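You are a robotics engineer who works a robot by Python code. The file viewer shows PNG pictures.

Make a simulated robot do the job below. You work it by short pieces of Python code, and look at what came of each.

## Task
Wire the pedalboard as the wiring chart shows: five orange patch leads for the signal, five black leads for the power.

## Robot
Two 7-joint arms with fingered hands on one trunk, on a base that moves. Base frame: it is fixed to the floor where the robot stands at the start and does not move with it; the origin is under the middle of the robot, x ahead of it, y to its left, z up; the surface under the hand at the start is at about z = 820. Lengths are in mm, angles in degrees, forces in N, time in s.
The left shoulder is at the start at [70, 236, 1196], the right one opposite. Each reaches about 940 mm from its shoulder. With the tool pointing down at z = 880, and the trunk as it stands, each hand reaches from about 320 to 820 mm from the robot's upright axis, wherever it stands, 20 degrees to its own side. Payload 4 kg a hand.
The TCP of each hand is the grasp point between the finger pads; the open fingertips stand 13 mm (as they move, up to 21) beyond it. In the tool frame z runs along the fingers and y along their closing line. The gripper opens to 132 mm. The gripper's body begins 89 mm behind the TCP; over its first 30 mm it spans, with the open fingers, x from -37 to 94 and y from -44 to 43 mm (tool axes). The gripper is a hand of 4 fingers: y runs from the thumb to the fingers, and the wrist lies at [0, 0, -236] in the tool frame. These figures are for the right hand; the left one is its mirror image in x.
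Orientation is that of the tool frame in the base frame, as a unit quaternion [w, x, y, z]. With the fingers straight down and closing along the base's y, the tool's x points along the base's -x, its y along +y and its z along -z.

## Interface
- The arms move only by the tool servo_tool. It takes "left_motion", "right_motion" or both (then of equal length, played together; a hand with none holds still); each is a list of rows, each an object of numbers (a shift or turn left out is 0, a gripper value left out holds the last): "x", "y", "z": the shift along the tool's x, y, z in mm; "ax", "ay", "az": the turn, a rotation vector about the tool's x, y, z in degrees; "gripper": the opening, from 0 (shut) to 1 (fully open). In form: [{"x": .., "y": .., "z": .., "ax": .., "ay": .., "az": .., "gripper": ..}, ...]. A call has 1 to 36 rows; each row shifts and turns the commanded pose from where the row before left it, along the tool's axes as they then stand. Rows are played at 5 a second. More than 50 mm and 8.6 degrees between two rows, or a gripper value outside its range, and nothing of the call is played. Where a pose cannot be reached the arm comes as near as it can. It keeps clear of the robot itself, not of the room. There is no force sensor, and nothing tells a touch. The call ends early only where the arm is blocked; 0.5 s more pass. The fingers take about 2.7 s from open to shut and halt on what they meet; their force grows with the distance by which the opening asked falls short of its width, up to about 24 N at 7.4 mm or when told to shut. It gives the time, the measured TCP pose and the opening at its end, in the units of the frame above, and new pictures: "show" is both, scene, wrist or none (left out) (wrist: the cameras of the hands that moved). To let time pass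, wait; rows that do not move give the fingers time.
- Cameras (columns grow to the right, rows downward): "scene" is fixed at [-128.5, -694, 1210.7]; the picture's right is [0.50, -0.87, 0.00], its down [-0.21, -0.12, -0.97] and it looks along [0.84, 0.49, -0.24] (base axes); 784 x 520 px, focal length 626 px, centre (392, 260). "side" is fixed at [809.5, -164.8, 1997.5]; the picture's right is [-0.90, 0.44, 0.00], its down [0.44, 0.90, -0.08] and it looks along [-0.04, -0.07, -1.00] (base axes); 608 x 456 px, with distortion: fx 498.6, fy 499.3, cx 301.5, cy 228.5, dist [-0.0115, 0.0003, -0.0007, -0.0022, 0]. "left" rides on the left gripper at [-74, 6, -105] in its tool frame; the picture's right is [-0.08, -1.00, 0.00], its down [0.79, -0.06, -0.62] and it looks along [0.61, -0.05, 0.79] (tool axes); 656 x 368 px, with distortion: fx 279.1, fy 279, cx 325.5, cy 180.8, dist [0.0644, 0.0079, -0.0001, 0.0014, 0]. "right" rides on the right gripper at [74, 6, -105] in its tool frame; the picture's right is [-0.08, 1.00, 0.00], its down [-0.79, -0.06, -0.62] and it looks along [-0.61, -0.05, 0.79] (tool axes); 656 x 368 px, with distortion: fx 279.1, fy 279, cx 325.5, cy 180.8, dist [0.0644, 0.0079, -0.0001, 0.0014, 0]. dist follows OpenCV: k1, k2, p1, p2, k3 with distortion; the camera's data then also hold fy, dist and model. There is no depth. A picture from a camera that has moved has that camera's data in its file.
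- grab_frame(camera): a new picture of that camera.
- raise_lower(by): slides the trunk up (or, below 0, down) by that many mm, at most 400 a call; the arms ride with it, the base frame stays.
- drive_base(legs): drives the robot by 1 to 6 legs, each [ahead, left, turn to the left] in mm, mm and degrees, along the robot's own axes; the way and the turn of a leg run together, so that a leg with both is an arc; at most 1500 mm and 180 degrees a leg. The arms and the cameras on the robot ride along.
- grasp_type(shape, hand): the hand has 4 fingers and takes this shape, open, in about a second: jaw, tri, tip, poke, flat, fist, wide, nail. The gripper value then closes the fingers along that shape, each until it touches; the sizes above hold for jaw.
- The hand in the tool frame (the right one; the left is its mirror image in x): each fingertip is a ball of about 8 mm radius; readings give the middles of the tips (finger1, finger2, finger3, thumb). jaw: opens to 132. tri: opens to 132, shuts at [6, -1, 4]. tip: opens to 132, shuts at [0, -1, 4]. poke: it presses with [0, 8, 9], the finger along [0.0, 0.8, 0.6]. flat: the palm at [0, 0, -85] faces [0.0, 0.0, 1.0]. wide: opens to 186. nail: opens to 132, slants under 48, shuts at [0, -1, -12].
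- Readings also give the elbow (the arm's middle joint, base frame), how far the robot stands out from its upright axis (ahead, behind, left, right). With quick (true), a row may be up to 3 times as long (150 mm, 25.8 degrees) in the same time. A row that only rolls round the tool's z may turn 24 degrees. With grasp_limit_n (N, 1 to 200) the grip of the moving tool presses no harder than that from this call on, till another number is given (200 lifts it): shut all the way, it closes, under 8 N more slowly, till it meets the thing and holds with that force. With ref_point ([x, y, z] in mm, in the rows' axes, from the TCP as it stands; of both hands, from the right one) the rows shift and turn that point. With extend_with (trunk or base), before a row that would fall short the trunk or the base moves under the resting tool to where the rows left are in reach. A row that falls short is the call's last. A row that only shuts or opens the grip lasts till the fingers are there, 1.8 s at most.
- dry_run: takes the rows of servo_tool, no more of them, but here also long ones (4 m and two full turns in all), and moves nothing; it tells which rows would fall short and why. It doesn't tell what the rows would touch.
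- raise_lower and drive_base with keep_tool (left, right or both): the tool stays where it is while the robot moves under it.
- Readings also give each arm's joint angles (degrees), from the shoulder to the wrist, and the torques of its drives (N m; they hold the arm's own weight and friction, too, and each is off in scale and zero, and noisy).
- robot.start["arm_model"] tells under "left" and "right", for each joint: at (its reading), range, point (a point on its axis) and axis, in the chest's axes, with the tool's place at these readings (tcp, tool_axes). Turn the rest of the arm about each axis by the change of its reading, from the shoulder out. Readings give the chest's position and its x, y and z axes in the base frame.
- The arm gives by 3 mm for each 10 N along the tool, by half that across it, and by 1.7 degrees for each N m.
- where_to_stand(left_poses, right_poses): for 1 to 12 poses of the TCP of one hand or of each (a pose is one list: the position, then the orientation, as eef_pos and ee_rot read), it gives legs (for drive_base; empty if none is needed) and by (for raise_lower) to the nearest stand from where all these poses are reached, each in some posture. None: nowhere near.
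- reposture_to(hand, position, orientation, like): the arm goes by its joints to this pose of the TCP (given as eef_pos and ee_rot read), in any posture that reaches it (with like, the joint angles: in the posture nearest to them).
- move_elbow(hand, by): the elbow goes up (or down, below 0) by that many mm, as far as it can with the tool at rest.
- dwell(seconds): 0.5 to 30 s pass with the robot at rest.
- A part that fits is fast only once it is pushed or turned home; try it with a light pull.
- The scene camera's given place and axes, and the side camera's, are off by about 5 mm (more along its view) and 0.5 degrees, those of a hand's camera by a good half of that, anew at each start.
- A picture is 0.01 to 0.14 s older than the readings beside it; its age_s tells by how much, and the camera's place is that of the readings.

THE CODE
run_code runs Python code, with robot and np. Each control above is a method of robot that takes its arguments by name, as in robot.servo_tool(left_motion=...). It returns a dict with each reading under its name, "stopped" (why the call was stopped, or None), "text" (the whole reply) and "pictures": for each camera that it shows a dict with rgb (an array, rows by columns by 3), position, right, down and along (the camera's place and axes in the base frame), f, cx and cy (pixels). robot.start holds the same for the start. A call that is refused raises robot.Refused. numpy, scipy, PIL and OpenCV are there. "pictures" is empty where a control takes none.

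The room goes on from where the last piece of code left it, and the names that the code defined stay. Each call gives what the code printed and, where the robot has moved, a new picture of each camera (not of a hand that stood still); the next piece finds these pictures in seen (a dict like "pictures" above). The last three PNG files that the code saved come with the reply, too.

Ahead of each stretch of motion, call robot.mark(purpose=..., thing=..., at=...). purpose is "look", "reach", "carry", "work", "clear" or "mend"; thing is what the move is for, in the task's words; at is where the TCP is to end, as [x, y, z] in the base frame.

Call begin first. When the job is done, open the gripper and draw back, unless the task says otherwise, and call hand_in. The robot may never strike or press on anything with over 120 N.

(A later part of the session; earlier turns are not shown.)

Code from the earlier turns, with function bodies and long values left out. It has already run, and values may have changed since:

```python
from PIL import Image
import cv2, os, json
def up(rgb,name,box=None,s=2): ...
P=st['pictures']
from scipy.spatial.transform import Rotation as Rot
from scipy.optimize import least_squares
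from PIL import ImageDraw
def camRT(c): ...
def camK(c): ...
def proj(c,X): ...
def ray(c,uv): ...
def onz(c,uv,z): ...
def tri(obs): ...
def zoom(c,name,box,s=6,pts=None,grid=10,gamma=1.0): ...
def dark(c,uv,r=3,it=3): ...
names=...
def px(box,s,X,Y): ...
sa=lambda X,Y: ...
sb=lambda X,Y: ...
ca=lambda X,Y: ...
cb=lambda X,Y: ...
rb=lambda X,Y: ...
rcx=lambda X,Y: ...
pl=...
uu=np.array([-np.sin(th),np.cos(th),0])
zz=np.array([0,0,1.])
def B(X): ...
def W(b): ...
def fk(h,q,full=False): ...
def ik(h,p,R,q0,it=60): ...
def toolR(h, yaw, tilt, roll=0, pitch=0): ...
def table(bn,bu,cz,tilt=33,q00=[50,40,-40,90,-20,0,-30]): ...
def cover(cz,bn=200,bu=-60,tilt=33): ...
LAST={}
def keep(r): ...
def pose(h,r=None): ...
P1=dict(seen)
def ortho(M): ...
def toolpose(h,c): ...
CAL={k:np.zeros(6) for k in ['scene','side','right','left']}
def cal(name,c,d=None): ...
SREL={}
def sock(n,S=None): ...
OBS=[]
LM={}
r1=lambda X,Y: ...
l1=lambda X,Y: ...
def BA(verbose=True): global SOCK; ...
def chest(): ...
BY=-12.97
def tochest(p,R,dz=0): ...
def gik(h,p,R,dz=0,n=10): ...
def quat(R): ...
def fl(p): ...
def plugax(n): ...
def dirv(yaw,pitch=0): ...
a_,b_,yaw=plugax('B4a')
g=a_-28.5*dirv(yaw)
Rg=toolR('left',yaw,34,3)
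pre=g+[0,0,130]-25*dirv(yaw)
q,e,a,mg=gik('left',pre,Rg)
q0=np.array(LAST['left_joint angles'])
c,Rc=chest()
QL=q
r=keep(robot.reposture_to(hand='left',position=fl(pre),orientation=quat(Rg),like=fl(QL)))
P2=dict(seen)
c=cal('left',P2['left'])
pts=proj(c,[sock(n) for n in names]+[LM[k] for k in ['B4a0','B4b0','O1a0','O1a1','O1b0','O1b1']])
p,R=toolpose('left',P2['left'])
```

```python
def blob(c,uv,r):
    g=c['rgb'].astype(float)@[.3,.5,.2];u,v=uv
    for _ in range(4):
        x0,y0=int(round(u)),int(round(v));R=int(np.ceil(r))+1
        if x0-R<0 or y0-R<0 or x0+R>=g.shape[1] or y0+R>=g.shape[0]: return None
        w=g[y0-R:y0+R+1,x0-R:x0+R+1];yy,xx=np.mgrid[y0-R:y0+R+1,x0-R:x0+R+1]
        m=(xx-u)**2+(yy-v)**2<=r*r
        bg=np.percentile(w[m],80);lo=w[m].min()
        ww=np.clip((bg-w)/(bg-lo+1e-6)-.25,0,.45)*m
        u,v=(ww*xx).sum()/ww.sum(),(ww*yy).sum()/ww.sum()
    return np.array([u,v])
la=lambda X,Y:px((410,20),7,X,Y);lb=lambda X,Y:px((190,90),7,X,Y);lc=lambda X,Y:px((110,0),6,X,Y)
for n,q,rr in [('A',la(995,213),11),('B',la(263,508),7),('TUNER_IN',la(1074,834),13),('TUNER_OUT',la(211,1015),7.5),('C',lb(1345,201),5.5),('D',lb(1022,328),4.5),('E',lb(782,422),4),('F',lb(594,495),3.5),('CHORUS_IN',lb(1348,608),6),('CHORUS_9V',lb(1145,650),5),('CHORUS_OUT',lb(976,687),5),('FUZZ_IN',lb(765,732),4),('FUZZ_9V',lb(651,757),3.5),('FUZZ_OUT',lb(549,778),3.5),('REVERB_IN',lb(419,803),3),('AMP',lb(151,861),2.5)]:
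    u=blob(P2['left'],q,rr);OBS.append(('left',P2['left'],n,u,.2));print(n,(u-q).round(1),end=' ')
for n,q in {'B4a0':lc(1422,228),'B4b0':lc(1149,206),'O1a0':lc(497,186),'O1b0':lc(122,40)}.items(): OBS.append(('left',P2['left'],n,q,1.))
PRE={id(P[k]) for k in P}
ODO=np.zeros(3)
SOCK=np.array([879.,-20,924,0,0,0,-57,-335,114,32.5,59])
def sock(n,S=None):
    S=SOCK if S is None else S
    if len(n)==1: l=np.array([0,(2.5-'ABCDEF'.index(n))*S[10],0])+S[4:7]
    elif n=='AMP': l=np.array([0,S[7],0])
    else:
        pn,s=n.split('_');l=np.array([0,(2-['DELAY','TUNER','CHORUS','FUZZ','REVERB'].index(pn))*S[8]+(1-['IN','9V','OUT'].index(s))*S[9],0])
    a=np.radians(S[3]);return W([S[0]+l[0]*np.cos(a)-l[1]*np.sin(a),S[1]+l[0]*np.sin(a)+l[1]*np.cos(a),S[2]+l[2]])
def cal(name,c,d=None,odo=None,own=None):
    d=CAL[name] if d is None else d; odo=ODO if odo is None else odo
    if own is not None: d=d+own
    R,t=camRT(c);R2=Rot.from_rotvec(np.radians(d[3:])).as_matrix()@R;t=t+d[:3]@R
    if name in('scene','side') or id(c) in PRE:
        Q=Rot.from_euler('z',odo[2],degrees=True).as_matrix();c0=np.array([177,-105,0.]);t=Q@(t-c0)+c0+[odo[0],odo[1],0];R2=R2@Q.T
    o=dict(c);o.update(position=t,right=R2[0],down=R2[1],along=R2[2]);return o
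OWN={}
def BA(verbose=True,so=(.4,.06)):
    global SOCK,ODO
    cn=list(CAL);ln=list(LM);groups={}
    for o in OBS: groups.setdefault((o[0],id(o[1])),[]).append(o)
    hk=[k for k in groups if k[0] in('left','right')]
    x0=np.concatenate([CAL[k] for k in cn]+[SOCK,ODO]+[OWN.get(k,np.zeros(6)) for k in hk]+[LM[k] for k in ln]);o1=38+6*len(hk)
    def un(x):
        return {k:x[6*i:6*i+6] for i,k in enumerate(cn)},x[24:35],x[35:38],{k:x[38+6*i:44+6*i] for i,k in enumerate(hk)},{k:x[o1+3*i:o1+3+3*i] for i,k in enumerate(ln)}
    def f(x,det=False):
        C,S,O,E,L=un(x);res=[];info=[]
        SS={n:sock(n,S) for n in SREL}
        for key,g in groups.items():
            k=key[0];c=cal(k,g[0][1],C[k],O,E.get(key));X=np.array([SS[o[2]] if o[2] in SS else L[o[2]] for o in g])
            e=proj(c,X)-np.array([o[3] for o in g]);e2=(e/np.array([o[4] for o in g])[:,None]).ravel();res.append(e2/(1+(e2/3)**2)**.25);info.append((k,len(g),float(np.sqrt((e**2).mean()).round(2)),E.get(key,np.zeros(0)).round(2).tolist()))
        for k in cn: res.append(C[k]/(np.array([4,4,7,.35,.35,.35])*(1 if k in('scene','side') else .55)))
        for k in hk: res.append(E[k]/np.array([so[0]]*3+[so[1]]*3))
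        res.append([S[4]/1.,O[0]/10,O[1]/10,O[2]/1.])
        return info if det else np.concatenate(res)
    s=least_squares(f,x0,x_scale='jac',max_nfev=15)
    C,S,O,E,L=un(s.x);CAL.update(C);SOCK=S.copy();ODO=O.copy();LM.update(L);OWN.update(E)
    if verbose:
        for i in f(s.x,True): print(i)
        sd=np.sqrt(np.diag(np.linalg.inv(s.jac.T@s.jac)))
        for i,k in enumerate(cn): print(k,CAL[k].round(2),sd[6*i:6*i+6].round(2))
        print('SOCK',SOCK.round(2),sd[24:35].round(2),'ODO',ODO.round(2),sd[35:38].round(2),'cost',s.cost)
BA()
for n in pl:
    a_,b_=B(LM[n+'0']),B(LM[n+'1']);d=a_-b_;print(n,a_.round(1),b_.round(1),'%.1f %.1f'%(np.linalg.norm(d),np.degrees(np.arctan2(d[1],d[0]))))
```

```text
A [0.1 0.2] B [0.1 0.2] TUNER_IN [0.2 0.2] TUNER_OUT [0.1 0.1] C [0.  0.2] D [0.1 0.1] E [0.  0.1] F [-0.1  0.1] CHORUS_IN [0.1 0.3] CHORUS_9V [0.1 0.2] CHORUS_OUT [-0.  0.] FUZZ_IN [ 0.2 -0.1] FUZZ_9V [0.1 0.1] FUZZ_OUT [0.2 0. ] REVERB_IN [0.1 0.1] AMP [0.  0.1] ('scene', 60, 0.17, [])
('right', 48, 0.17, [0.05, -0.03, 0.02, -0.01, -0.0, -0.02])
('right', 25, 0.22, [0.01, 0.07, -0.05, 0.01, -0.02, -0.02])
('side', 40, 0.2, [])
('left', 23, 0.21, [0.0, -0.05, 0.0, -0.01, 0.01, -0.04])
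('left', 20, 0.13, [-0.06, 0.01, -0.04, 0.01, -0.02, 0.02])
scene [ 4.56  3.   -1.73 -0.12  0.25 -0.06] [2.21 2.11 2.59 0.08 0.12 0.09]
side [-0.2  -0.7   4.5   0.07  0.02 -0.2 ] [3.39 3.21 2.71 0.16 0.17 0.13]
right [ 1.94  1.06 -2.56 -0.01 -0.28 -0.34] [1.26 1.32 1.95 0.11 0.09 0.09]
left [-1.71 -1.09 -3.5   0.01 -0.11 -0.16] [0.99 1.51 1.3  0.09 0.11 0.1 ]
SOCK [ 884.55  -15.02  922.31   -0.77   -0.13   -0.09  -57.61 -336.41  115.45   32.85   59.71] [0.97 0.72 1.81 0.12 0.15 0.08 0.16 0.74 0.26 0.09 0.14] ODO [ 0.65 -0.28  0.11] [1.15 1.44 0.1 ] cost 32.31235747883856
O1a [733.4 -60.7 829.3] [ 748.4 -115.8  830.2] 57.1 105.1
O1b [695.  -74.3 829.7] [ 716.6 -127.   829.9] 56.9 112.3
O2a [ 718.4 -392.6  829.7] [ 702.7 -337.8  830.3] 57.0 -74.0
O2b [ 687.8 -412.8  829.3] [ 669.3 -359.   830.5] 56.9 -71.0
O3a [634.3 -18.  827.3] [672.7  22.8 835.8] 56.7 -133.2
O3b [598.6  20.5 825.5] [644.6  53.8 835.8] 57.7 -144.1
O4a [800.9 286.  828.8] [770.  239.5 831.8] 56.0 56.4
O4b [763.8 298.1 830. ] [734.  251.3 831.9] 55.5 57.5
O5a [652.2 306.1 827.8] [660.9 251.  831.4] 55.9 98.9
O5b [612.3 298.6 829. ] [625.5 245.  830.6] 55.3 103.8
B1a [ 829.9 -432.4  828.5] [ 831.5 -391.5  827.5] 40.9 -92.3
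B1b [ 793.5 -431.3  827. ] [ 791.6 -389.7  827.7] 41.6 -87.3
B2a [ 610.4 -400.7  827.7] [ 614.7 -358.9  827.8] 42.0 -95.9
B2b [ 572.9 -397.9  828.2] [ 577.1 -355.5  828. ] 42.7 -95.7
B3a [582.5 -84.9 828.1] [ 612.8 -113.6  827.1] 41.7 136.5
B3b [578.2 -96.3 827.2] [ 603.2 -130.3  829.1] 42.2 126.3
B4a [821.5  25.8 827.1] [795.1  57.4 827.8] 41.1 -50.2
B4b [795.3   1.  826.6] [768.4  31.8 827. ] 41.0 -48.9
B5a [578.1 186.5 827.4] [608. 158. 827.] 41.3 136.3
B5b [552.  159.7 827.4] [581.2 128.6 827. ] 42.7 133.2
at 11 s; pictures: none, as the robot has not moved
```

```python
from scipy.spatial.transform import Slerp
from scipy.ndimage import gaussian_filter1d
CMD={'left':(np.array(fl(pre)),Rg.copy()),'right':toolpose('right',P1['right'])}
def path(h,wps,v=42,w=7.8,vend=8,v0=12,sm=0.7,start=None):
    p0,R0=start or CMD[h];ps=[p0]+[np.array(a[0],float) for a in wps];Rs=[R0]+[a[1] for a in wps]
    seg=[max(np.linalg.norm(ps[i+1]-ps[i])/v,np.degrees(Rot.from_matrix(Rs[i].T@Rs[i+1]).magnitude())/w,1e-3) for i in range(len(wps))]
    s=np.r_[0,np.cumsum(seg)];N=max(int(s[-1]*20),20);t=np.linspace(0,s[-1],N)
    Pp=np.stack([np.interp(t,s,np.array(ps)[:,k]) for k in range(3)],1)
    Q=Slerp(s,Rot.from_matrix(np.array(Rs)))(t).as_quat()
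    for i in range(1,N):
        if Q[i]@Q[i-1]<0: Q[i]*=-1
    X=np.c_[Pp,Q]
    if len(wps)>1 and sm>0:
        sg=sm*N/s[-1]*0.5;m=min(N-1,int(4*sg)+1)
        Xe=np.vstack([2*X[0]-X[m:0:-1],X,2*X[-1]-X[-2:-m-2:-1]]);X2=gaussian_filter1d(Xe,sg,axis=0,mode='nearest')[m:m+N];X2[0]=X[0];X2[-1]=X[-1];X=X2
    Pp=X[:,:3];RR=Rot.from_quat(X[:,3:])
    d=np.maximum(np.linalg.norm(np.diff(Pp,axis=0),axis=1)/v,np.degrees((RR[:-1].inv()*RR[1:]).magnitude())/w)+1e-9
    L=np.r_[0,np.cumsum(d)];mid=(L[1:]+L[:-1])/2
    sp=np.minimum(1,np.minimum(np.sqrt((v0/v)**2+0.7*mid),np.sqrt((vend/v)**2+0.45*(L[-1]-mid))))
    T=np.r_[0,np.cumsum(d/sp)];n=max(1,int(np.ceil(T[-1]-.05)));tt=np.linspace(0,T[-1],n+1)[1:]
    sl=Slerp(T,RR)
    return [(np.array([np.interp(x,T,Pp[:,k]) for k in range(3)]),sl(min(x,T[-1])).as_matrix()) for x in tt]
def torows(h,poses,grip=None,start=None):
    p,R=start or CMD[h];rows=[]
    for i,(p2,R2) in enumerate(poses):
        d=R.T@(p2-p);a=np.degrees(Rot.from_matrix(R.T@R2).as_rotvec())
        row=dict(zip(['x','y','z','ax','ay','az'],[round(float(x),4) for x in np.r_[d,a]]))
        gi=grip[i] if isinstance(grip,(list,np.ndarray)) and i<len(grip) else (grip if not isinstance(grip,(list,np.ndarray)) else None)
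        if gi is not None: row['gripper']=float(np.clip(gi/132.,0,1))
        rows.append(row);p,R=p2,R2
    return rows
PIC={}
def play(L=None,Rr=None,gl=None,gr=None,show='wrist',**kw):
    mv={k:v for k,v in [('left',L),('right',Rr)] if v};gs={'left':gl,'right':gr}
    n=max(len(v) for v in mv.values())
    for k in mv: mv[k]=mv[k]+[mv[k][-1]]*(n-len(mv[k]))
    rows={k:torows(k,mv[k],gs[k]) for k in mv}
    for i in range(0,n,36):
        r=keep(robot.servo_tool(**{k+'_motion':rows[k][i:i+36] for k in mv},show=show if i+36>=n else 'none',**kw))
        for k in mv: CMD[k]=mv[k][min(i+36,n)-1]
        if r['stopped'] or 'short' in r['text']: print(r['text']);break
    PIC.update(r['pictures'])
    for k in mv:
        if k in r['pictures']:
            p,R=toolpose(k,r['pictures'][k])
            print(k,'rows',n,'B',B(p).round(1),'err',B(p-CMD[k][0]).round(2),np.degrees(B(Rot.from_matrix(R@CMD[k][1].T).as_rotvec())).round(2),'w',r[k+'_gripper_width'],'tips',r[k+'_fingertips'][1],r[k+'_fingertips'][3],'q',np.round(r[k+'_joint angles']),'t',r['clock'])
    return r
def dry(h,poses):
    rows=torows(h,poses)
    if len(rows)>36: 
        idx=np.linspace(0,len(poses)-1,36).round().astype(int);rows=torows(h,[poses[i] for i in idx])
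    r=robot.dry_run(**{h+'_motion':rows});print('dry',len(poses),r['text'][:600]);return r
a_,b_,yaw=plugax('B4a')
g=a_-28.5*dirv(yaw);Rg=toolR('left',yaw,34,3)
tp=g+[0,0,26]-Rg@np.array([0,-1,6.])
ps=path('left',[(tp,Rg)],v=16,vend=5,v0=8)
dry('left',ps)
r=play(L=ps,gl=26)
print(r['text'])
```

```text
dry 8 every row is in reach
left fingertips at the last pose, as now bent (base frame): [[689.0, -154.0, 861.0], [727.0, -167.0, 858.0], [706.0, -188.0, 886.0], [860.0, -99.0, 851.0]]
left rows 8 B [800.8  51.1 858.8] err [0.32 1.33 0.64] [ 0.18 -0.04  0.05] w 38.7 tips [-0.2, 22.3, 5.8] [0.1, -35.0, 3.9] q [ 55.  39. -86.  81. -34. -10. -23.] t 13.0
clock: 13.0
left_eef_pos: [791.4, -130.7, 859.0]
left_ee_rot: [0.175, 0.818, -0.495, 0.236]
left_gripper_width: 38.7
left_shape: tip
left_fingertips: [[-22.8, 101.8, -10.8], [-0.2, 22.3, 5.8], [22.7, 103.3, -12.3], [0.1, -35.0, 3.9]]
left_joint angles: [55.2, 38.6, -86.0, 81.3, -34.0, -9.8, -22.6]
left_joint torques: [19.95, 2.1, 10.5, 4.82, 1.11, -0.27, -0.05]
left_elbow: [572.8, 247.8, 1229.9]
right_eef_pos: [590.0, -519.6, 1329.0]
right_ee_rot: [-0.001, 0.11, 0.994, 0.0]
right_gripper_width: 131.8
right_shape: tip
right_fingertips: [[23.1, 103.5, -12.5], [-0.2, 74.6, 4.3], [-23.5, 103.5, -12.0], [0.2, -76.4, 4.0]]
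right_joint angles: [-20.9, 145.9, 30.3, 104.3, -69.7, 47.5, 49.3]
right_joint torques: [20.42, 5.42, 4.62, -4.24, -0.02, 0.05, 0.08]
right_elbow: [283.9, -549.6, 1661.8]
left joints allow a turn about the tool's z of: [180.0, -270.0]
trunk travel left (down, up): [-875.0, 65.0]
robot x, y, heading: [177.0, -105.1, -12.7]
stands out: [654.0, 288.0, 501.0, 501.0]
chest position: [182.0, -105.2, 1394.5]
chest axes: [[0.9761, -0.2173, -0.0035], [0.2173, 0.9761, 0.0002], [0.0033, -0.001, 1.0]]
at 13 s; pictures: scene, left, side
```

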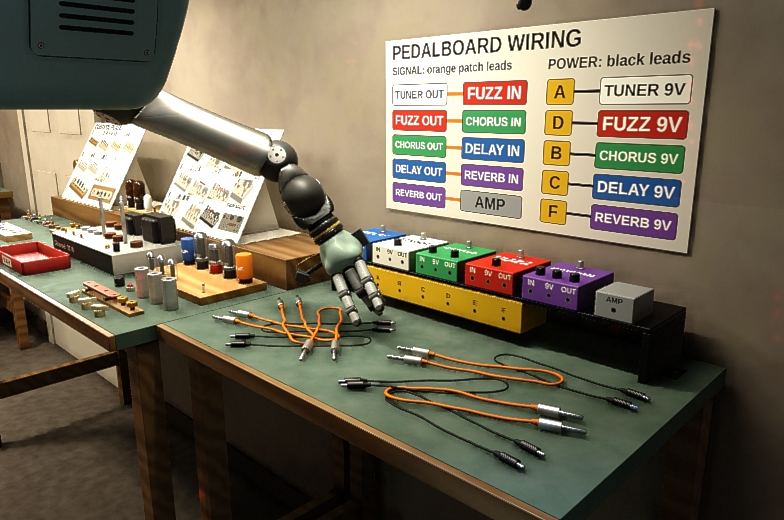

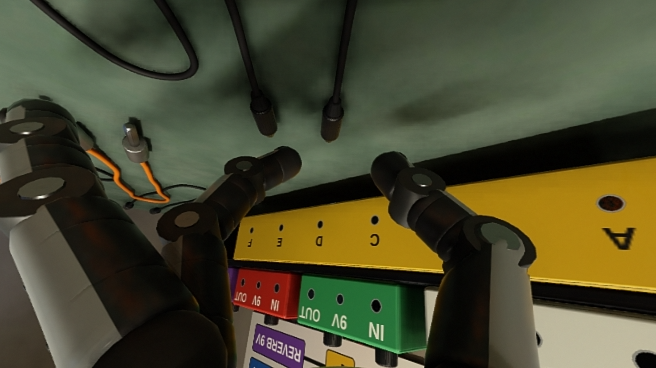

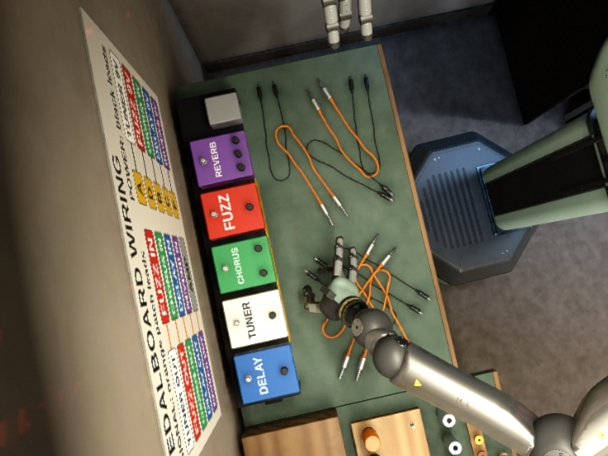

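```python
def tips(h): return np.array(LAST[h+'_fingertips'])
def snap(*cs):
    for k in cs: PIC[k]=robot.grab_frame(camera=k)['pictures'][k]
r=keep(robot.dwell(seconds=0.5));print(r['left_gripper_width'],r['left_fingertips'])
snap('left','scene','side');P3=dict(PIC)
c=cal('left',P3['left']);p,R=toolpose('left',P3['left']);print(B(p-CMD['left'][0]))
def ballpts(c,X,r,n=24):
    t=camRT(c)[1];v=X-t;d=np.linalg.norm(v);v/=d;a=np.cross(v,[0,0,1.]);a/=np.linalg.norm(a);b=np.cross(v,a)
    rr=r*np.sqrt(1-(r/d)**2);ctr=X-v*r*r/d
    return proj(c,[ctr+rr*(a*np.cos(x)+b*np.sin(x)) for x in np.linspace(0,2*np.pi,n,endpoint=False)])
pts=list(proj(c,[sock(n) for n in names]+[LM[k] for k in ['B4a0','B4b0','B4a1','B4b1']]))
for i in [1,3]: pts+=list(ballpts(c,p+R@tips('left')[i],8,12))
zoom(P3['left'],'a.png',(150,70,540,290),4.1,pts,gamma=.55)
zoom(P3['side'],'b.png',(285,225,385,335),10,gamma=.7)
zoom(P3['scene'],'c.png',(290,215,420,345),8,gamma=.7)
```

```text
26.8 [[-22.8, 101.8, -10.8], [0.5, 17.4, 3.4], [22.7, 97.8, -7.8], [0.1, -23.1, 2.9]]
[0.46265059 1.49050133 0.97654862]
at 14 s; pictures: scene, left, side, a.png, b.png, c.png
```

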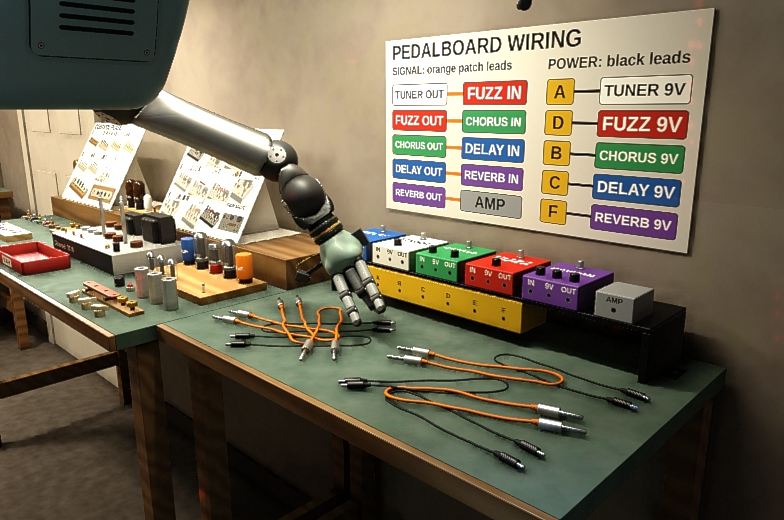

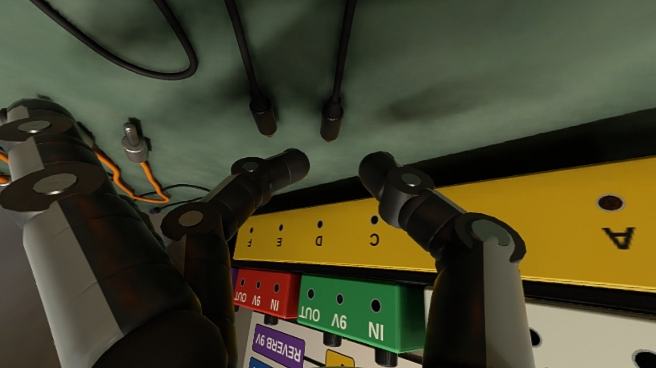

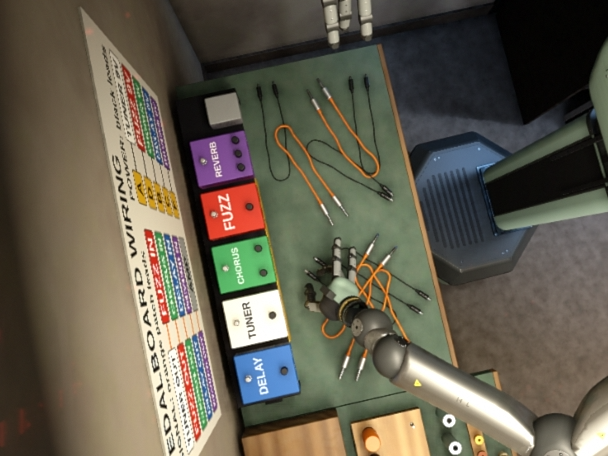

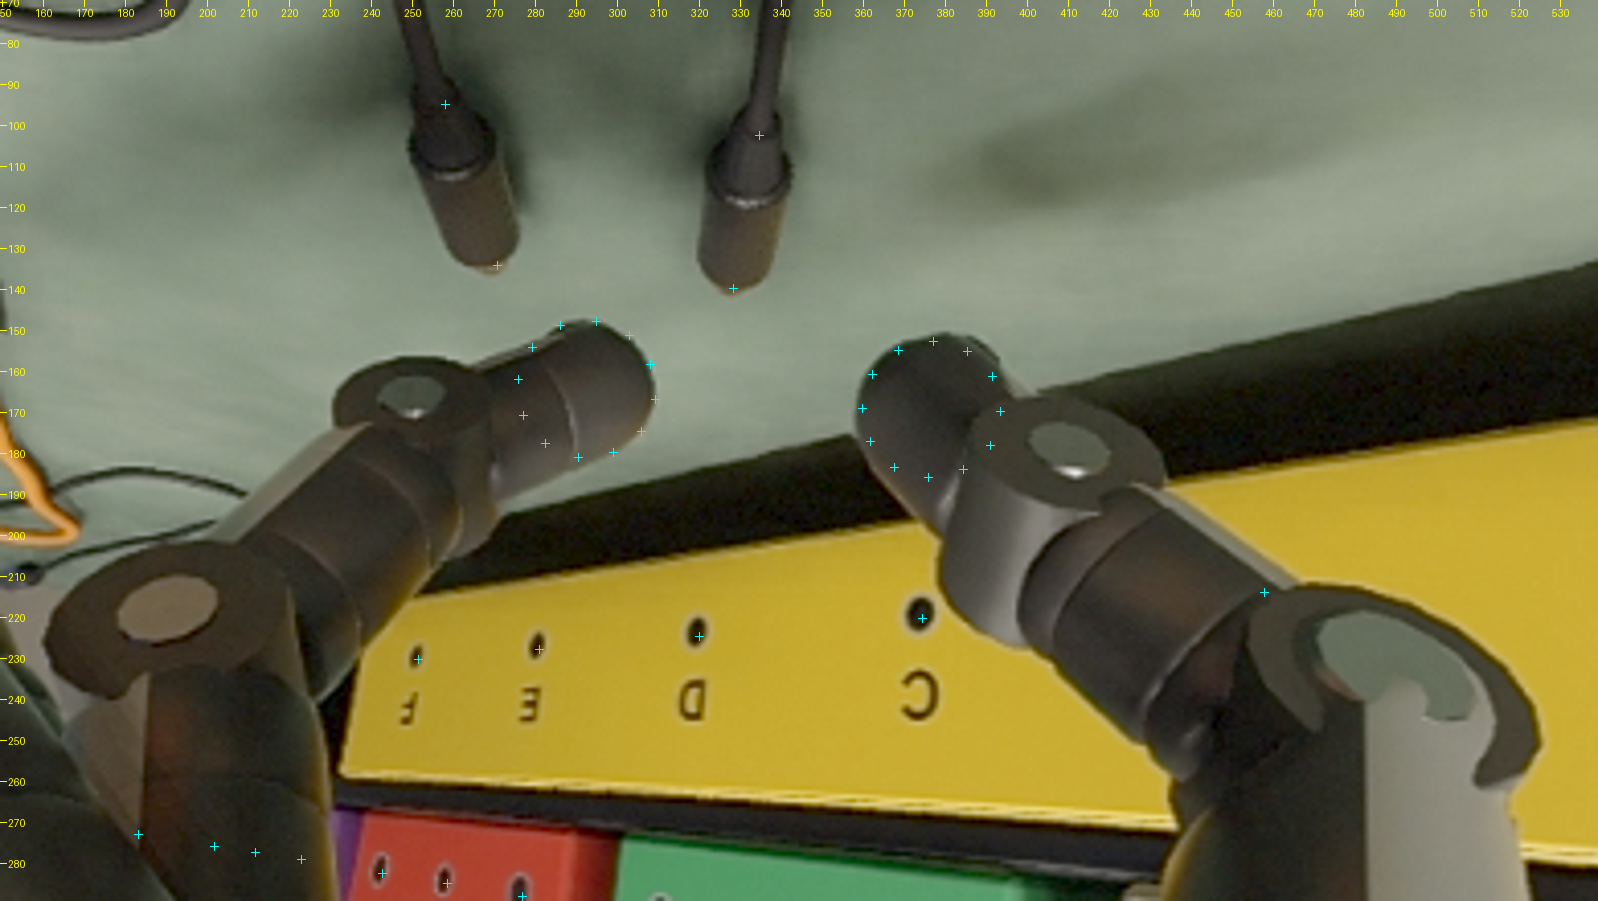

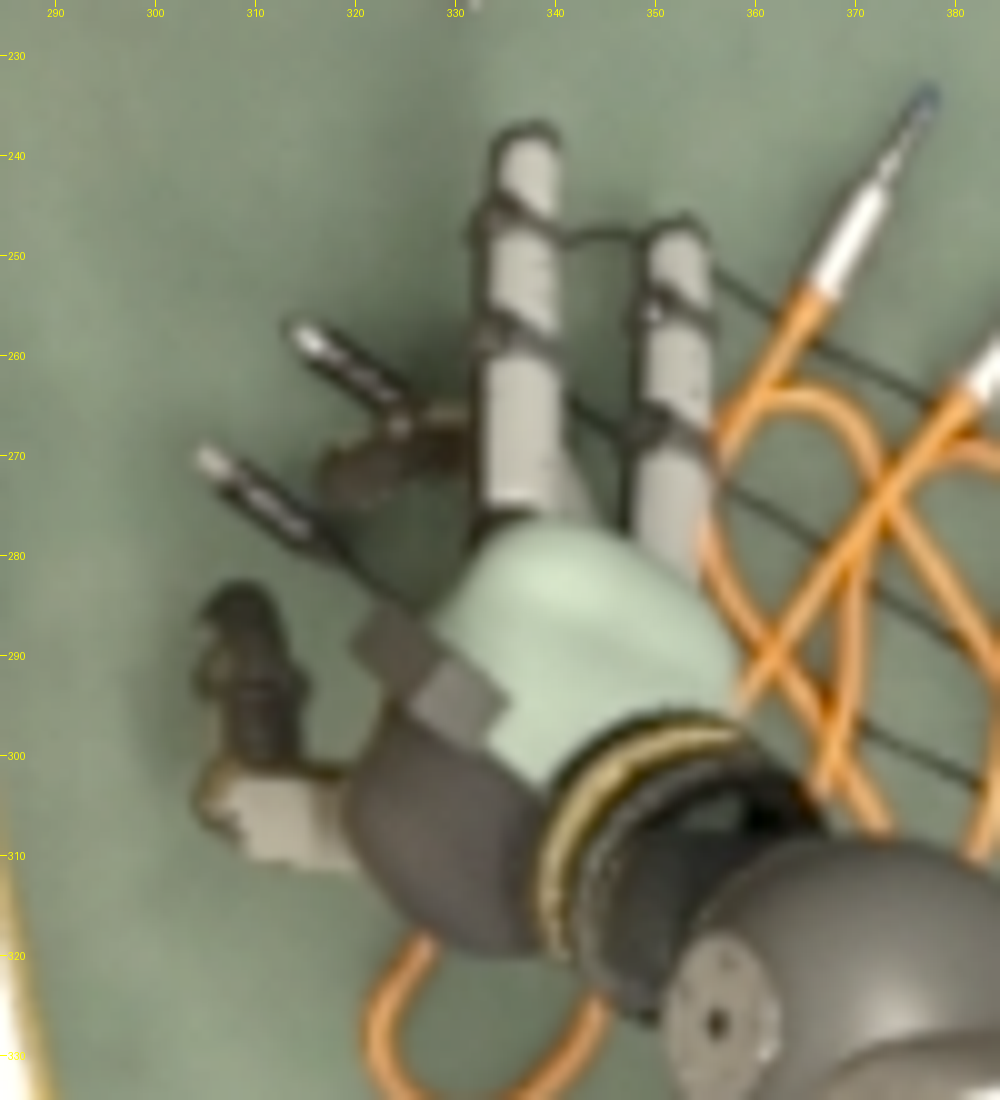

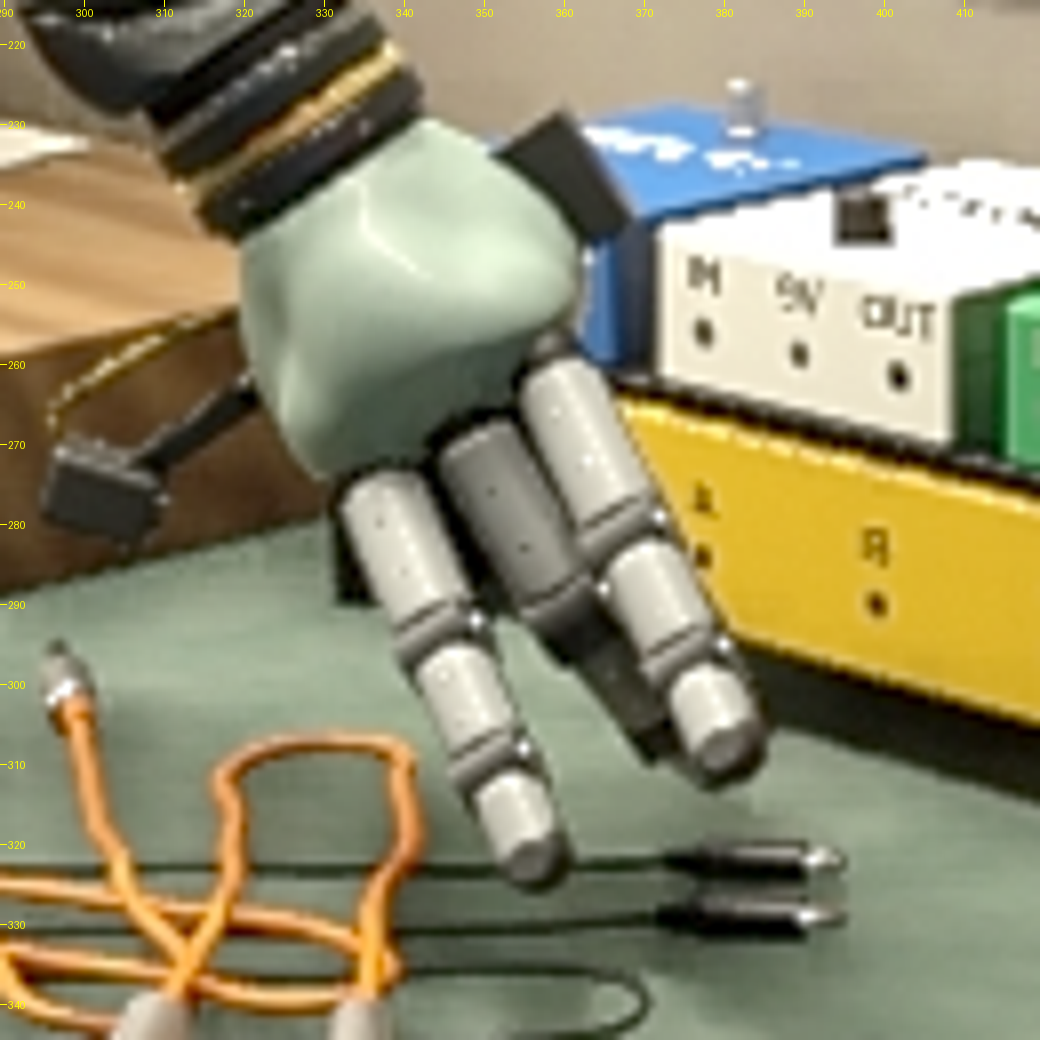

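```python
from scipy.ndimage import map_coordinates, gaussian_filter
from scipy.spatial import cKDTree
def addsocks(name,c0,use,sig=.2,show=False):
    c=cal(name,c0);out=[]
    for n in use:
        X=sock(n);u=proj(c,X)[0];d=np.linalg.norm(X-c['position'])
        rr=max(np.linalg.norm(proj(c,X+5.2*v)[0]-u) for v in (uu,zz))
        b=blob(c0,u,max(rr,2.5))
        if b is not None: OBS.append((name,c0,n,b,sig));out.append((n,(b-u).round(1).tolist()))
    print(out)
addsocks('left',P3['left'],['A','C','D','E','F','CHORUS_IN','CHORUS_9V','CHORUS_OUT','FUZZ_IN','FUZZ_9V'])
BA()
PROF={'B':[(0,2.0),(.8,2.75),(9,2.75),(9,4.7),(9.6,5.25),(32.4,5.25),(33,4.7),(33,3.9),(42,2.3)],
      'O':[(0,1.5),(1.5,3.17),(29,3.17),(29,6.0),(29.6,6.5),(56.4,6.5),(57,6.0),(57,4.5),(66,3.2)]}
def frame(d):
    a=np.cross(zz,d);a/=np.linalg.norm(a);return a,np.cross(d,a)
def surf(tip,d,S,Rr,Ph):
    a,b=frame(d);return tip-np.outer(S,d)+(Rr*np.cos(Ph))[:,None]*a+(Rr*np.sin(Ph))[:,None]*b
def contour(c,tip,d,prof,step=1.0,up=8):
    pr=np.array(prof,float);k=np.concatenate([np.linspace(i,i+1,max(2,int(abs(pr[i+1,0]-pr[i,0])*1.5)),endpoint=False) for i in range(len(pr)-1)]+[[len(pr)-1]])
    ph=np.linspace(0,2*np.pi,72,endpoint=False);K,Ph=np.meshgrid(k,ph,indexing='ij');K=K.ravel();Ph=Ph.ravel()
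    ii=np.arange(len(pr));uv=proj(c,surf(tip,d,np.interp(K,ii,pr[:,0]),np.interp(K,ii,pr[:,1]),Ph))
    lo=uv.min(0)-2;sz=((uv.max(0)+2-lo)*up).astype(int)
    if sz.max()>4000: return None
    m=np.zeros(sz[::-1],np.uint8);U=((uv-lo)*up).reshape(len(k),72,2)
    for i in range(len(k)-1): cv2.fillConvexPoly(m,cv2.convexHull(np.round(U[i:i+2].reshape(-1,2)).astype(np.int32)),1)
    ct=max(cv2.findContours(m,cv2.RETR_EXTERNAL,cv2.CHAIN_APPROX_NONE)[0],key=len)[:,0].astype(float)
    cs=gaussian_filter1d(ct,up*.7,axis=0,mode='wrap');tg=np.roll(cs,-1,0)-np.roll(cs,1,0);nr=np.c_[-tg[:,1],tg[:,0]];nr/=np.linalg.norm(nr,axis=1,keepdims=True)+1e-9
    sel=np.arange(0,len(ct),int(up*step));q=ct[sel]/up+lo;j=cKDTree(uv).query(q)[1]
    return q,nr[sel],K[j],Ph[j]
def edges(c,q,nr,rng_=2.5):
    im=c.setdefault('_f',None)
    if im is None: im=c['_f']=gaussian_filter(np.sqrt(c['rgb'].astype(float)+8),(.5,.5,0))
    t=np.arange(-rng_-.5,rng_+.51,.25);X=q[:,None]+t[None,:,None]*nr[:,None]
    v=np.stack([map_coordinates(im[...,k],[X[...,1],X[...,0]],order=1,mode='nearest')**2 for k in range(3)],-1)
    gm=np.linalg.norm(v[:,4:]-v[:,:-4],axis=2);tt=t[2:-2];gw=gm*np.exp(-(tt/rng_)**2*.7)
    j=gw.argmax(1);w=np.exp(-((tt[None]-tt[j][:,None])/.8)**2)*np.clip(gm-.5*gm[np.arange(len(j)),j][:,None],0,None)
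    off=(w*tt).sum(1)/(w.sum(1)+1e-9);s=gm[np.arange(len(j)),j]
    H,Wd=im.shape[:2];ok=(j>0)&(j<len(tt)-1)&(q[:,0]>2)&(q[:,1]>2)&(q[:,0]<Wd-3)&(q[:,1]<H-3)
    return off,s*ok
def fitplug(views,kind,tip,yaw,pitch=0,prior=None,rngs=(4,3,2,1.5,1.5),pf=None,p0=[],smax=None,quiet=False):
    # views: list of (cam, weight, maskfn or None); prior(tip,d,x)->residuals
    x=np.r_[tip,yaw,pitch,p0];pf=pf or (lambda e:PROF[kind])
    for rg in rngs:
        dat=[]
        for c,wt,mk in views:
            pr=np.array(pf(x[5:]));ct=contour(c,x[:3],dirv(x[3],x[4]),pr)
            if ct is None: continue
            q,nr,K,Ph=ct;sc_=min(1,max(.5,c['f']/np.linalg.norm(x[:3]-c['position'])))
            off,s=edges(c,q,nr,max(1.25,round(rg*sc_*4)/4));S=np.interp(K,np.arange(len(pr)),pr[:,0])
            ok=(s>7)&(S<(smax or pr[-1,0]-1.5))
            if mk is not None: ok&=mk(q,S)
            dat.append((c,wt*np.sqrt(np.clip(s[ok]/25,0,1)),q[ok]+nr[ok]*off[ok,None],nr[ok],K[ok],Ph[ok]))
        def f(x,raw=False):
            pr=np.array(pf(x[5:]));ii=np.arange(len(pr));d=dirv(x[3],x[4]);res=[]
            for c,w,q,nr,K,Ph in dat:
                if len(K)==0: continue
                e=((proj(c,surf(x[:3],d,np.interp(K,ii,pr[:,0]),np.interp(K,ii,pr[:,1]),Ph))-q)*nr).sum(1)
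                res.append(e if raw else w*e/(1+(e/(.3*rg))**2)**.4/.8)
            if raw: return res
            if prior: res.append(np.array(prior(x[:3],d,x),float))
            return np.concatenate(res)
        s=least_squares(f,x,max_nfev=20);x=s.x
    sd=np.sqrt(np.diag(np.linalg.pinv(s.jac.T@s.jac)))
    if not quiet: print('fit tip',B(x[:3]).round(1),'yaw %.1f pitch %.1f'%(x[3]-BY,x[4]),x[5:].round(2),'sd',sd.round(1),[(len(e),float(np.median(abs(e)).round(2))) for e in f(x,True)])
    return x
def over(c,x,kind,s=None,pad=14,extra=None,gamma=.55,rot=False,size=520):
    q=contour(c,x[:3],dirv(x[3],x[4]),PROF[kind])[0];al=q if extra is None else np.vstack([q,extra])
    ctr=(al.min(0)+al.max(0))/2;hw=int((al.max(0)-al.min(0)).max()/2+pad);box=[int(ctr[0])-hw,int(ctr[1])-hw,int(ctr[0])+hw,int(ctr[1])+hw];s=size/(2*hw)
    im=zoom(c,None,box,s,extra,gamma=gamma,grid=10 if hw<60 else 20);d=ImageDraw.Draw(im)
    for p in q[::2 if s<10 else 1]:
        X=(p[0]-box[0]+.5)*s;Y=(p[1]-box[1]+.5)*s;d.ellipse([X-1,Y-1,X+1,Y+1],fill=(255,0,255))
    return im
def sheet(ims,name,cols=3):
    w=max(i.width for i in ims);h=max(i.height for i in ims);cols=min(cols,len(ims));o=Image.new('RGB',(w*cols,h*((len(ims)-1)//cols+1)))
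    for k,i in enumerate(ims): o.paste(i,(w*(k%cols),h*(k//cols)))
    o.save(name)
V=[(cal('left',P3['left']),1,None),(cal('left',P2['left']),1,None),(cal('scene',P['scene']),.7,None),(cal('right',P1['right']),.5,None)]
pfB=lambda e:[(0,2.0),(.8,2.75),(e[0],2.75),(e[0],e[2]-.55),(e[0]+.6,e[2]),(e[1]-.6,e[2]),(e[1],e[2]-.55),(e[1],3.9),(e[1]+9,2.3)]
ims=[]
for n in ['B4a','B4b']:
    a_,b_,yaw=plugax(n);x=fitplug(V,'B',a_,yaw,0,pf=pfB,p0=[9,33,5.25],prior=lambda t,d,x:[x[4]/3]);PROF['B']=pfB(x[5:])
    ims+=[over(v[0],x,'B') for v in V[:3]]
sheet(ims,'a.png')
```

```text
[('A', [0.6, -1.4]), ('C', [-0.4, -0.9]), ('D', [-0.4, -0.8]), ('E', [-0.5, -0.7]), ('F', [-0.6, -0.6]), ('CHORUS_IN', [-0.8, -0.6]), ('CHORUS_9V', [-0.8, -0.5]), ('CHORUS_OUT', [-0.8, -0.7]), ('FUZZ_IN', [-0.7, -0.6]), ('FUZZ_9V', [-0.8, -0.5])]
('scene', 60, 0.18, [])
('right', 48, 0.18, [0.05, -0.04, 0.03, -0.01, -0.0, -0.02])
('right', 25, 0.22, [0.01, 0.07, -0.05, 0.01, -0.03, -0.01])
('side', 40, 0.2, [])
('left', 23, 0.22, [0.0, -0.04, 0.0, -0.01, 0.01, -0.05])
('left', 20, 0.13, [-0.23, -0.26, -0.37, -0.01, -0.01, 0.02])
('left', 10, 0.06, [0.18, 0.27, 0.34, 0.02, -0.01, 0.02])
scene [ 4.75  3.04 -1.7  -0.12  0.26 -0.07] [2.19 2.1  2.4  0.08 0.11 0.09]
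side [-0.19 -0.72  4.68  0.07  0.02 -0.18] [3.39 3.21 2.59 0.16 0.17 0.12]
right [ 1.88  0.99 -2.39 -0.01 -0.3  -0.32] [1.18 1.32 1.95 0.1  0.08 0.09]
left [-1.39 -0.81 -3.19 -0.02 -0.11 -0.1 ] [0.94 1.5  1.24 0.08 0.11 0.09]
SOCK [ 884.51  -14.9   922.1    -0.75   -0.1    -0.07  -57.66 -336.47  115.47   32.86   59.72] [0.95 0.66 1.77 0.11 0.13 0.08 0.13 0.64 0.22 0.08 0.12] ODO [ 0.5  -0.46  0.12] [1.13 1.42 0.1 ] cost 35.19572038565692
fit tip [823.   24.7 825.5] yaw -49.4 pitch -2.4 [ 8.28 34.22  5.44] sd [0.4 0.7 0.5 0.4 1.4 0.7 1.3 0.1] [(85, 0.34), (81, 0.35), (49, 0.3), (51, 0.24)]
fit tip [793.2   3.8 827.9] yaw -48.3 pitch 0.1 [ 6.93 30.95  5.44] sd [0.3 0.8 0.5 0.8 1.6 0.8 1.3 0.1] [(85, 0.15), (64, 0.22), (47, 0.47), (50, 0.49)]
at 14 s; pictures: a.png
```

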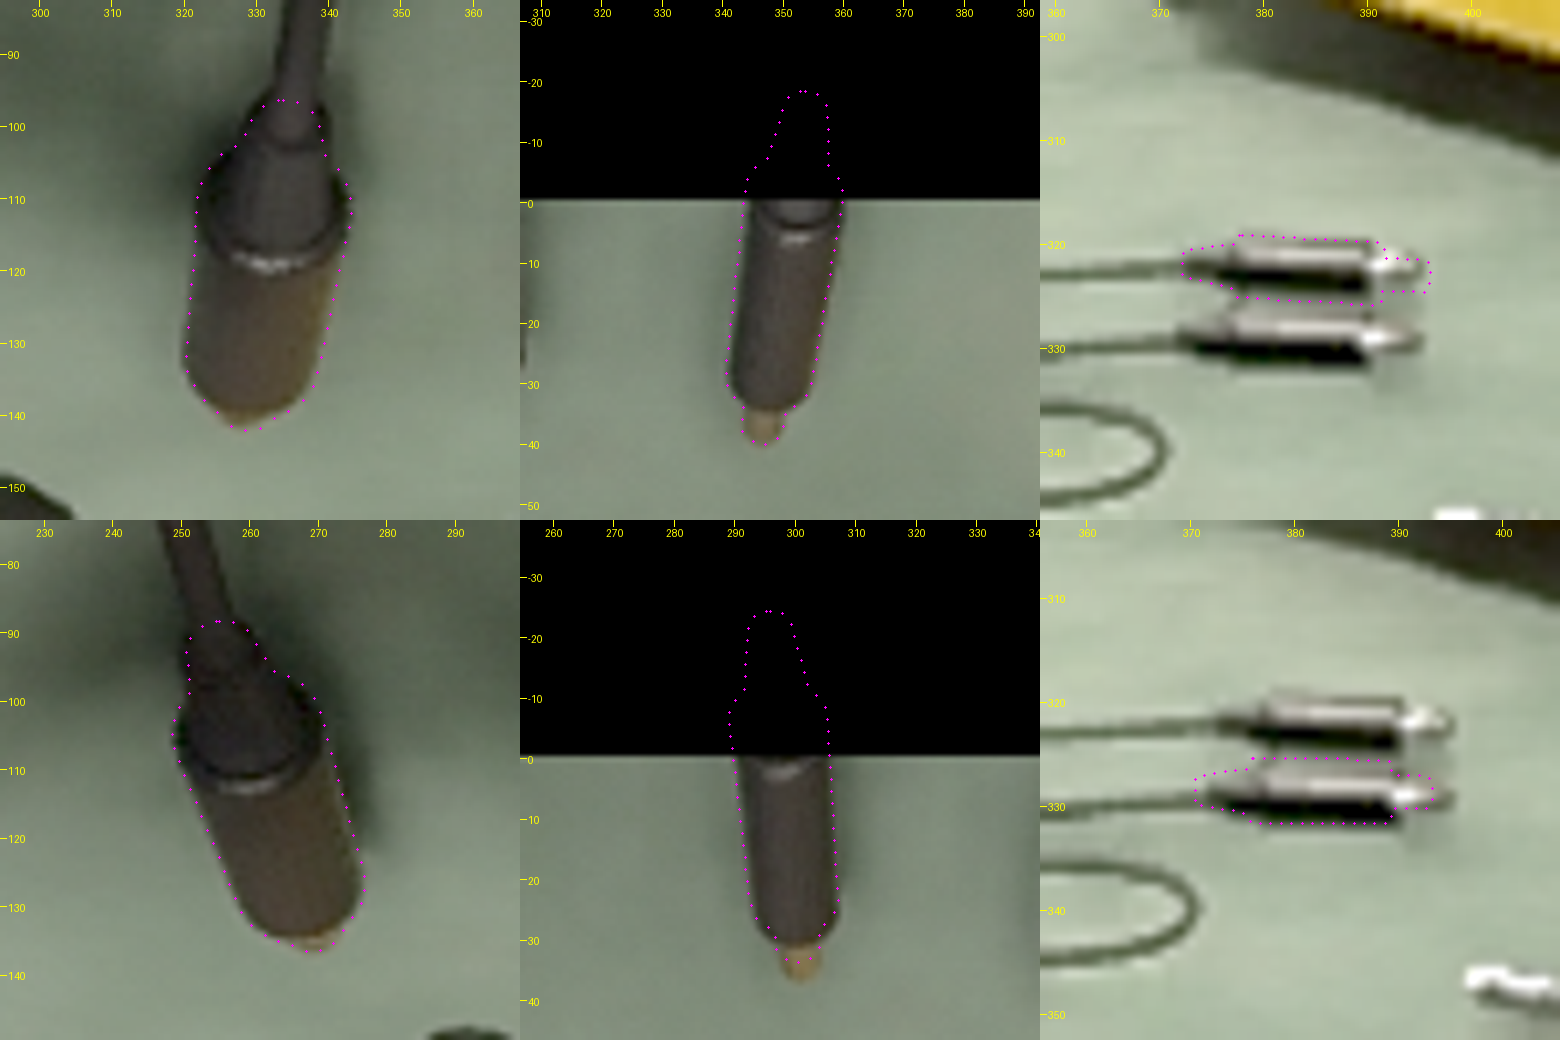

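```python
PROF['B']=[(0,2.2),(.6,2.75),(9,2.75),(9,4.8),(9.6,5.4),(31.9,5.4),(32.5,4.8),(32.5,4.0),(41.5,2.6)]
TZ=821.5
def err(h):
    p,R=toolpose(h,PIC[h]);return p-CMD[h][0],R@CMD[h][1].T
def now(h): return toolpose(h,PIC[h])
def comp(h,p,R,k=1.):
    e,E=err(h);return p-k*e,Rot.from_rotvec(-k*Rot.from_matrix(E).as_rotvec()).as_matrix()@R
PINCH=np.array([0,-1.6,3.3])
tipB=W([821.8,25.6,TZ+5.4]);yaw=-49.8+BY
g=tipB-28*dirv(yaw);g[2]=TZ+8.0
Rg=toolR('left',yaw,32,4)
tp,Rc_=comp('left',g-Rg@PINCH,Rg)
ps=path('left',[(tp+[0,0,14],Rc_),(tp,Rc_)],v=8,vend=2.5,v0=4)
r=play(L=ps,gl=20);print(r['left_fingertips'])
snap('left','scene','side')
def ballsat(h,c=None):
    c=c or cal(h,PIC[h]);p,R=now(h);return np.vstack([ballpts(c,p+R@tips(h)[i],8,10) for i in [1,3]])
c=cal('left',PIC['left']);x0=np.r_[tipB,yaw,0]
p,R=now('left');print(B([p+R@t for t in tips('left')]).round(1))
sheet([over(c,x0,'B',extra=ballsat('left'),size=760),over(cal('scene',PIC['scene']),x0,'B',extra=ballsat('left',cal('scene',PIC['scene'])),pad=30,size=760)],'a.png')
```

```text
left rows 5 B [803.5  46.5 835.7] err [2.47 0.54 4.29] [-0.05 -0.42  0.19] w 20.9 tips [-0.2, 18.4, 5.2] [0.0, -18.8, 2.9] q [ 54.  35. -86.  76. -34.  -8. -23.] t 15.2
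[[-22.8, 103.2, -11.8], [-0.2, 18.4, 5.2], [23.2, 103.0, -12.4], [0.0, -18.8, 2.9]]
[[708.3  -0.7 840.5]
 [791.   32.4 832.5]
 [734.7 -28.9 865.6]
 [818.7  57.3 832. ]]
at 15 s; pictures: scene, left, side, a.png
```

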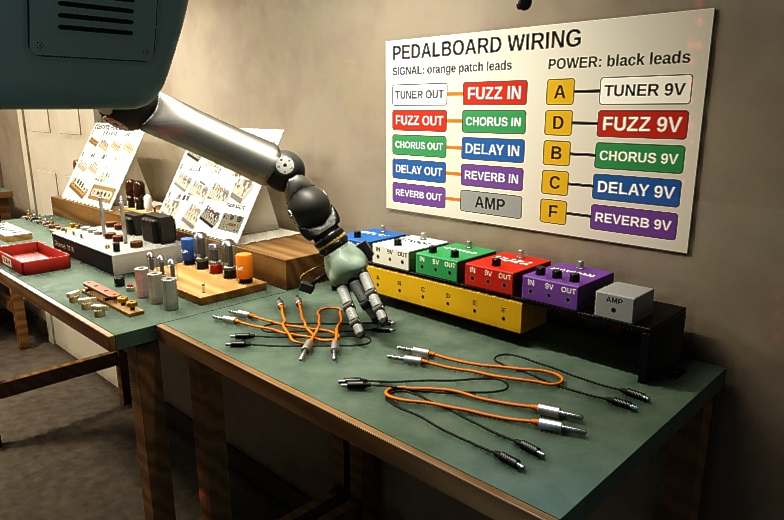

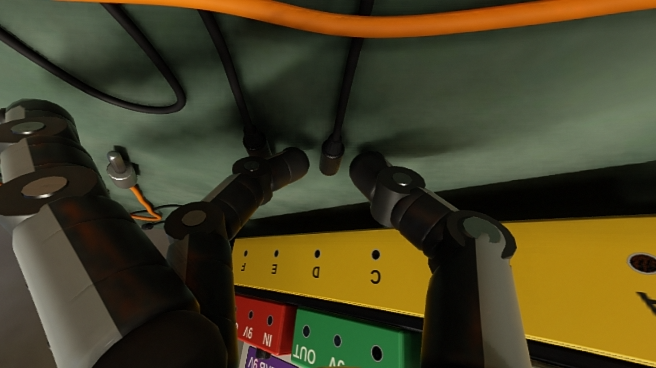

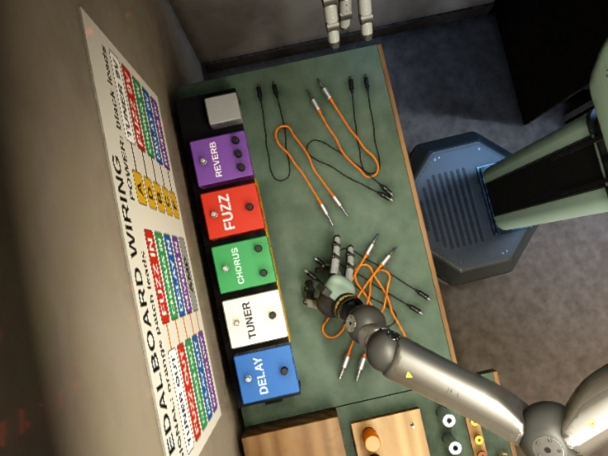

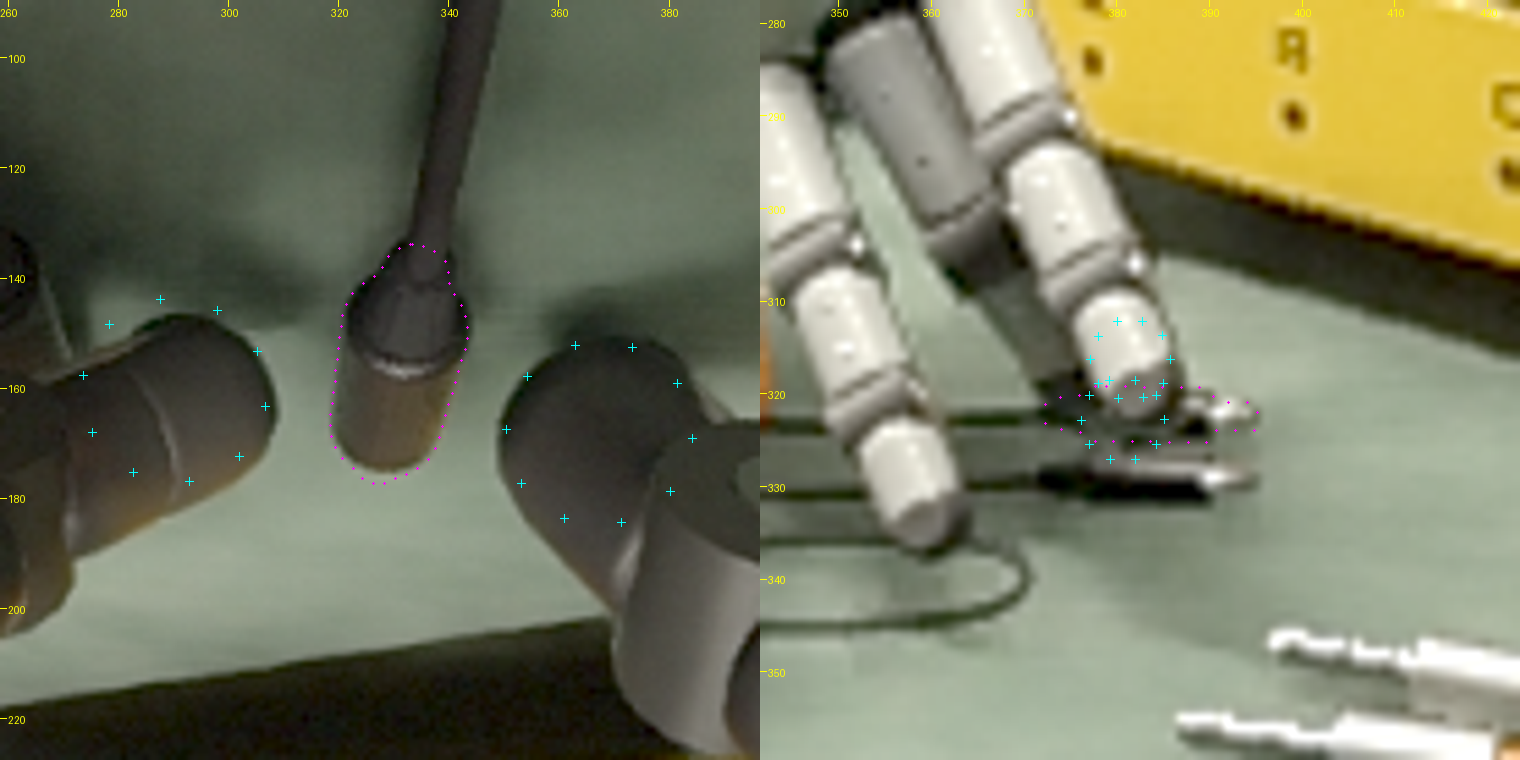

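```python
print(B(err('left')[0]),LAST['left_joint torques'],LAST['left_joint angles'])
r=keep(robot.dwell(seconds=0.5));snap('left');print(B(err('left')[0]),r['left_joint torques'],r['left_joint angles'],r['left_fingertips'],r['chest position'])
P4=dict(PIC)
addsocks('left',P4['left'],['C','D','E','F','CHORUS_IN','CHORUS_9V','CHORUS_OUT','FUZZ_IN'])
zoom(P4['left'],'a.png',(220,100,440,220),7,gamma=.5)
```

```text
[2.46646621 0.53799601 4.28782256] [16.19, 1.27, 7.11, 3.78, -0.08, -0.32, -0.04] [54.5, 35.2, -86.5, 75.8, -34.2, -8.5, -23.2]
[2.63559593 0.85799914 4.48911343] [15.4, 1.76, 6.79, 4.18, -0.17, -0.26, -0.03] [54.5, 35.2, -86.5, 75.9, -34.2, -8.6, -23.1] [[-22.8, 103.2, -11.8], [-0.2, 18.4, 5.2], [23.2, 103.0, -12.4], [0.0, -18.8, 2.9]] [181.2, -103.8, 1394.1]
[('C', [-0.0, -1.5]), ('D', [-0.1, -1.2]), ('E', [-0.0, -1.0]), ('F', [0.0, -0.8]), ('CHORUS_IN', [0.1, -2.0]), ('CHORUS_9V', [0.2, -1.8]), ('CHORUS_OUT', [0.2, -1.4]), ('FUZZ_IN', [0.2, -1.1])]
at 16 s; pictures: scene, side, a.png
```

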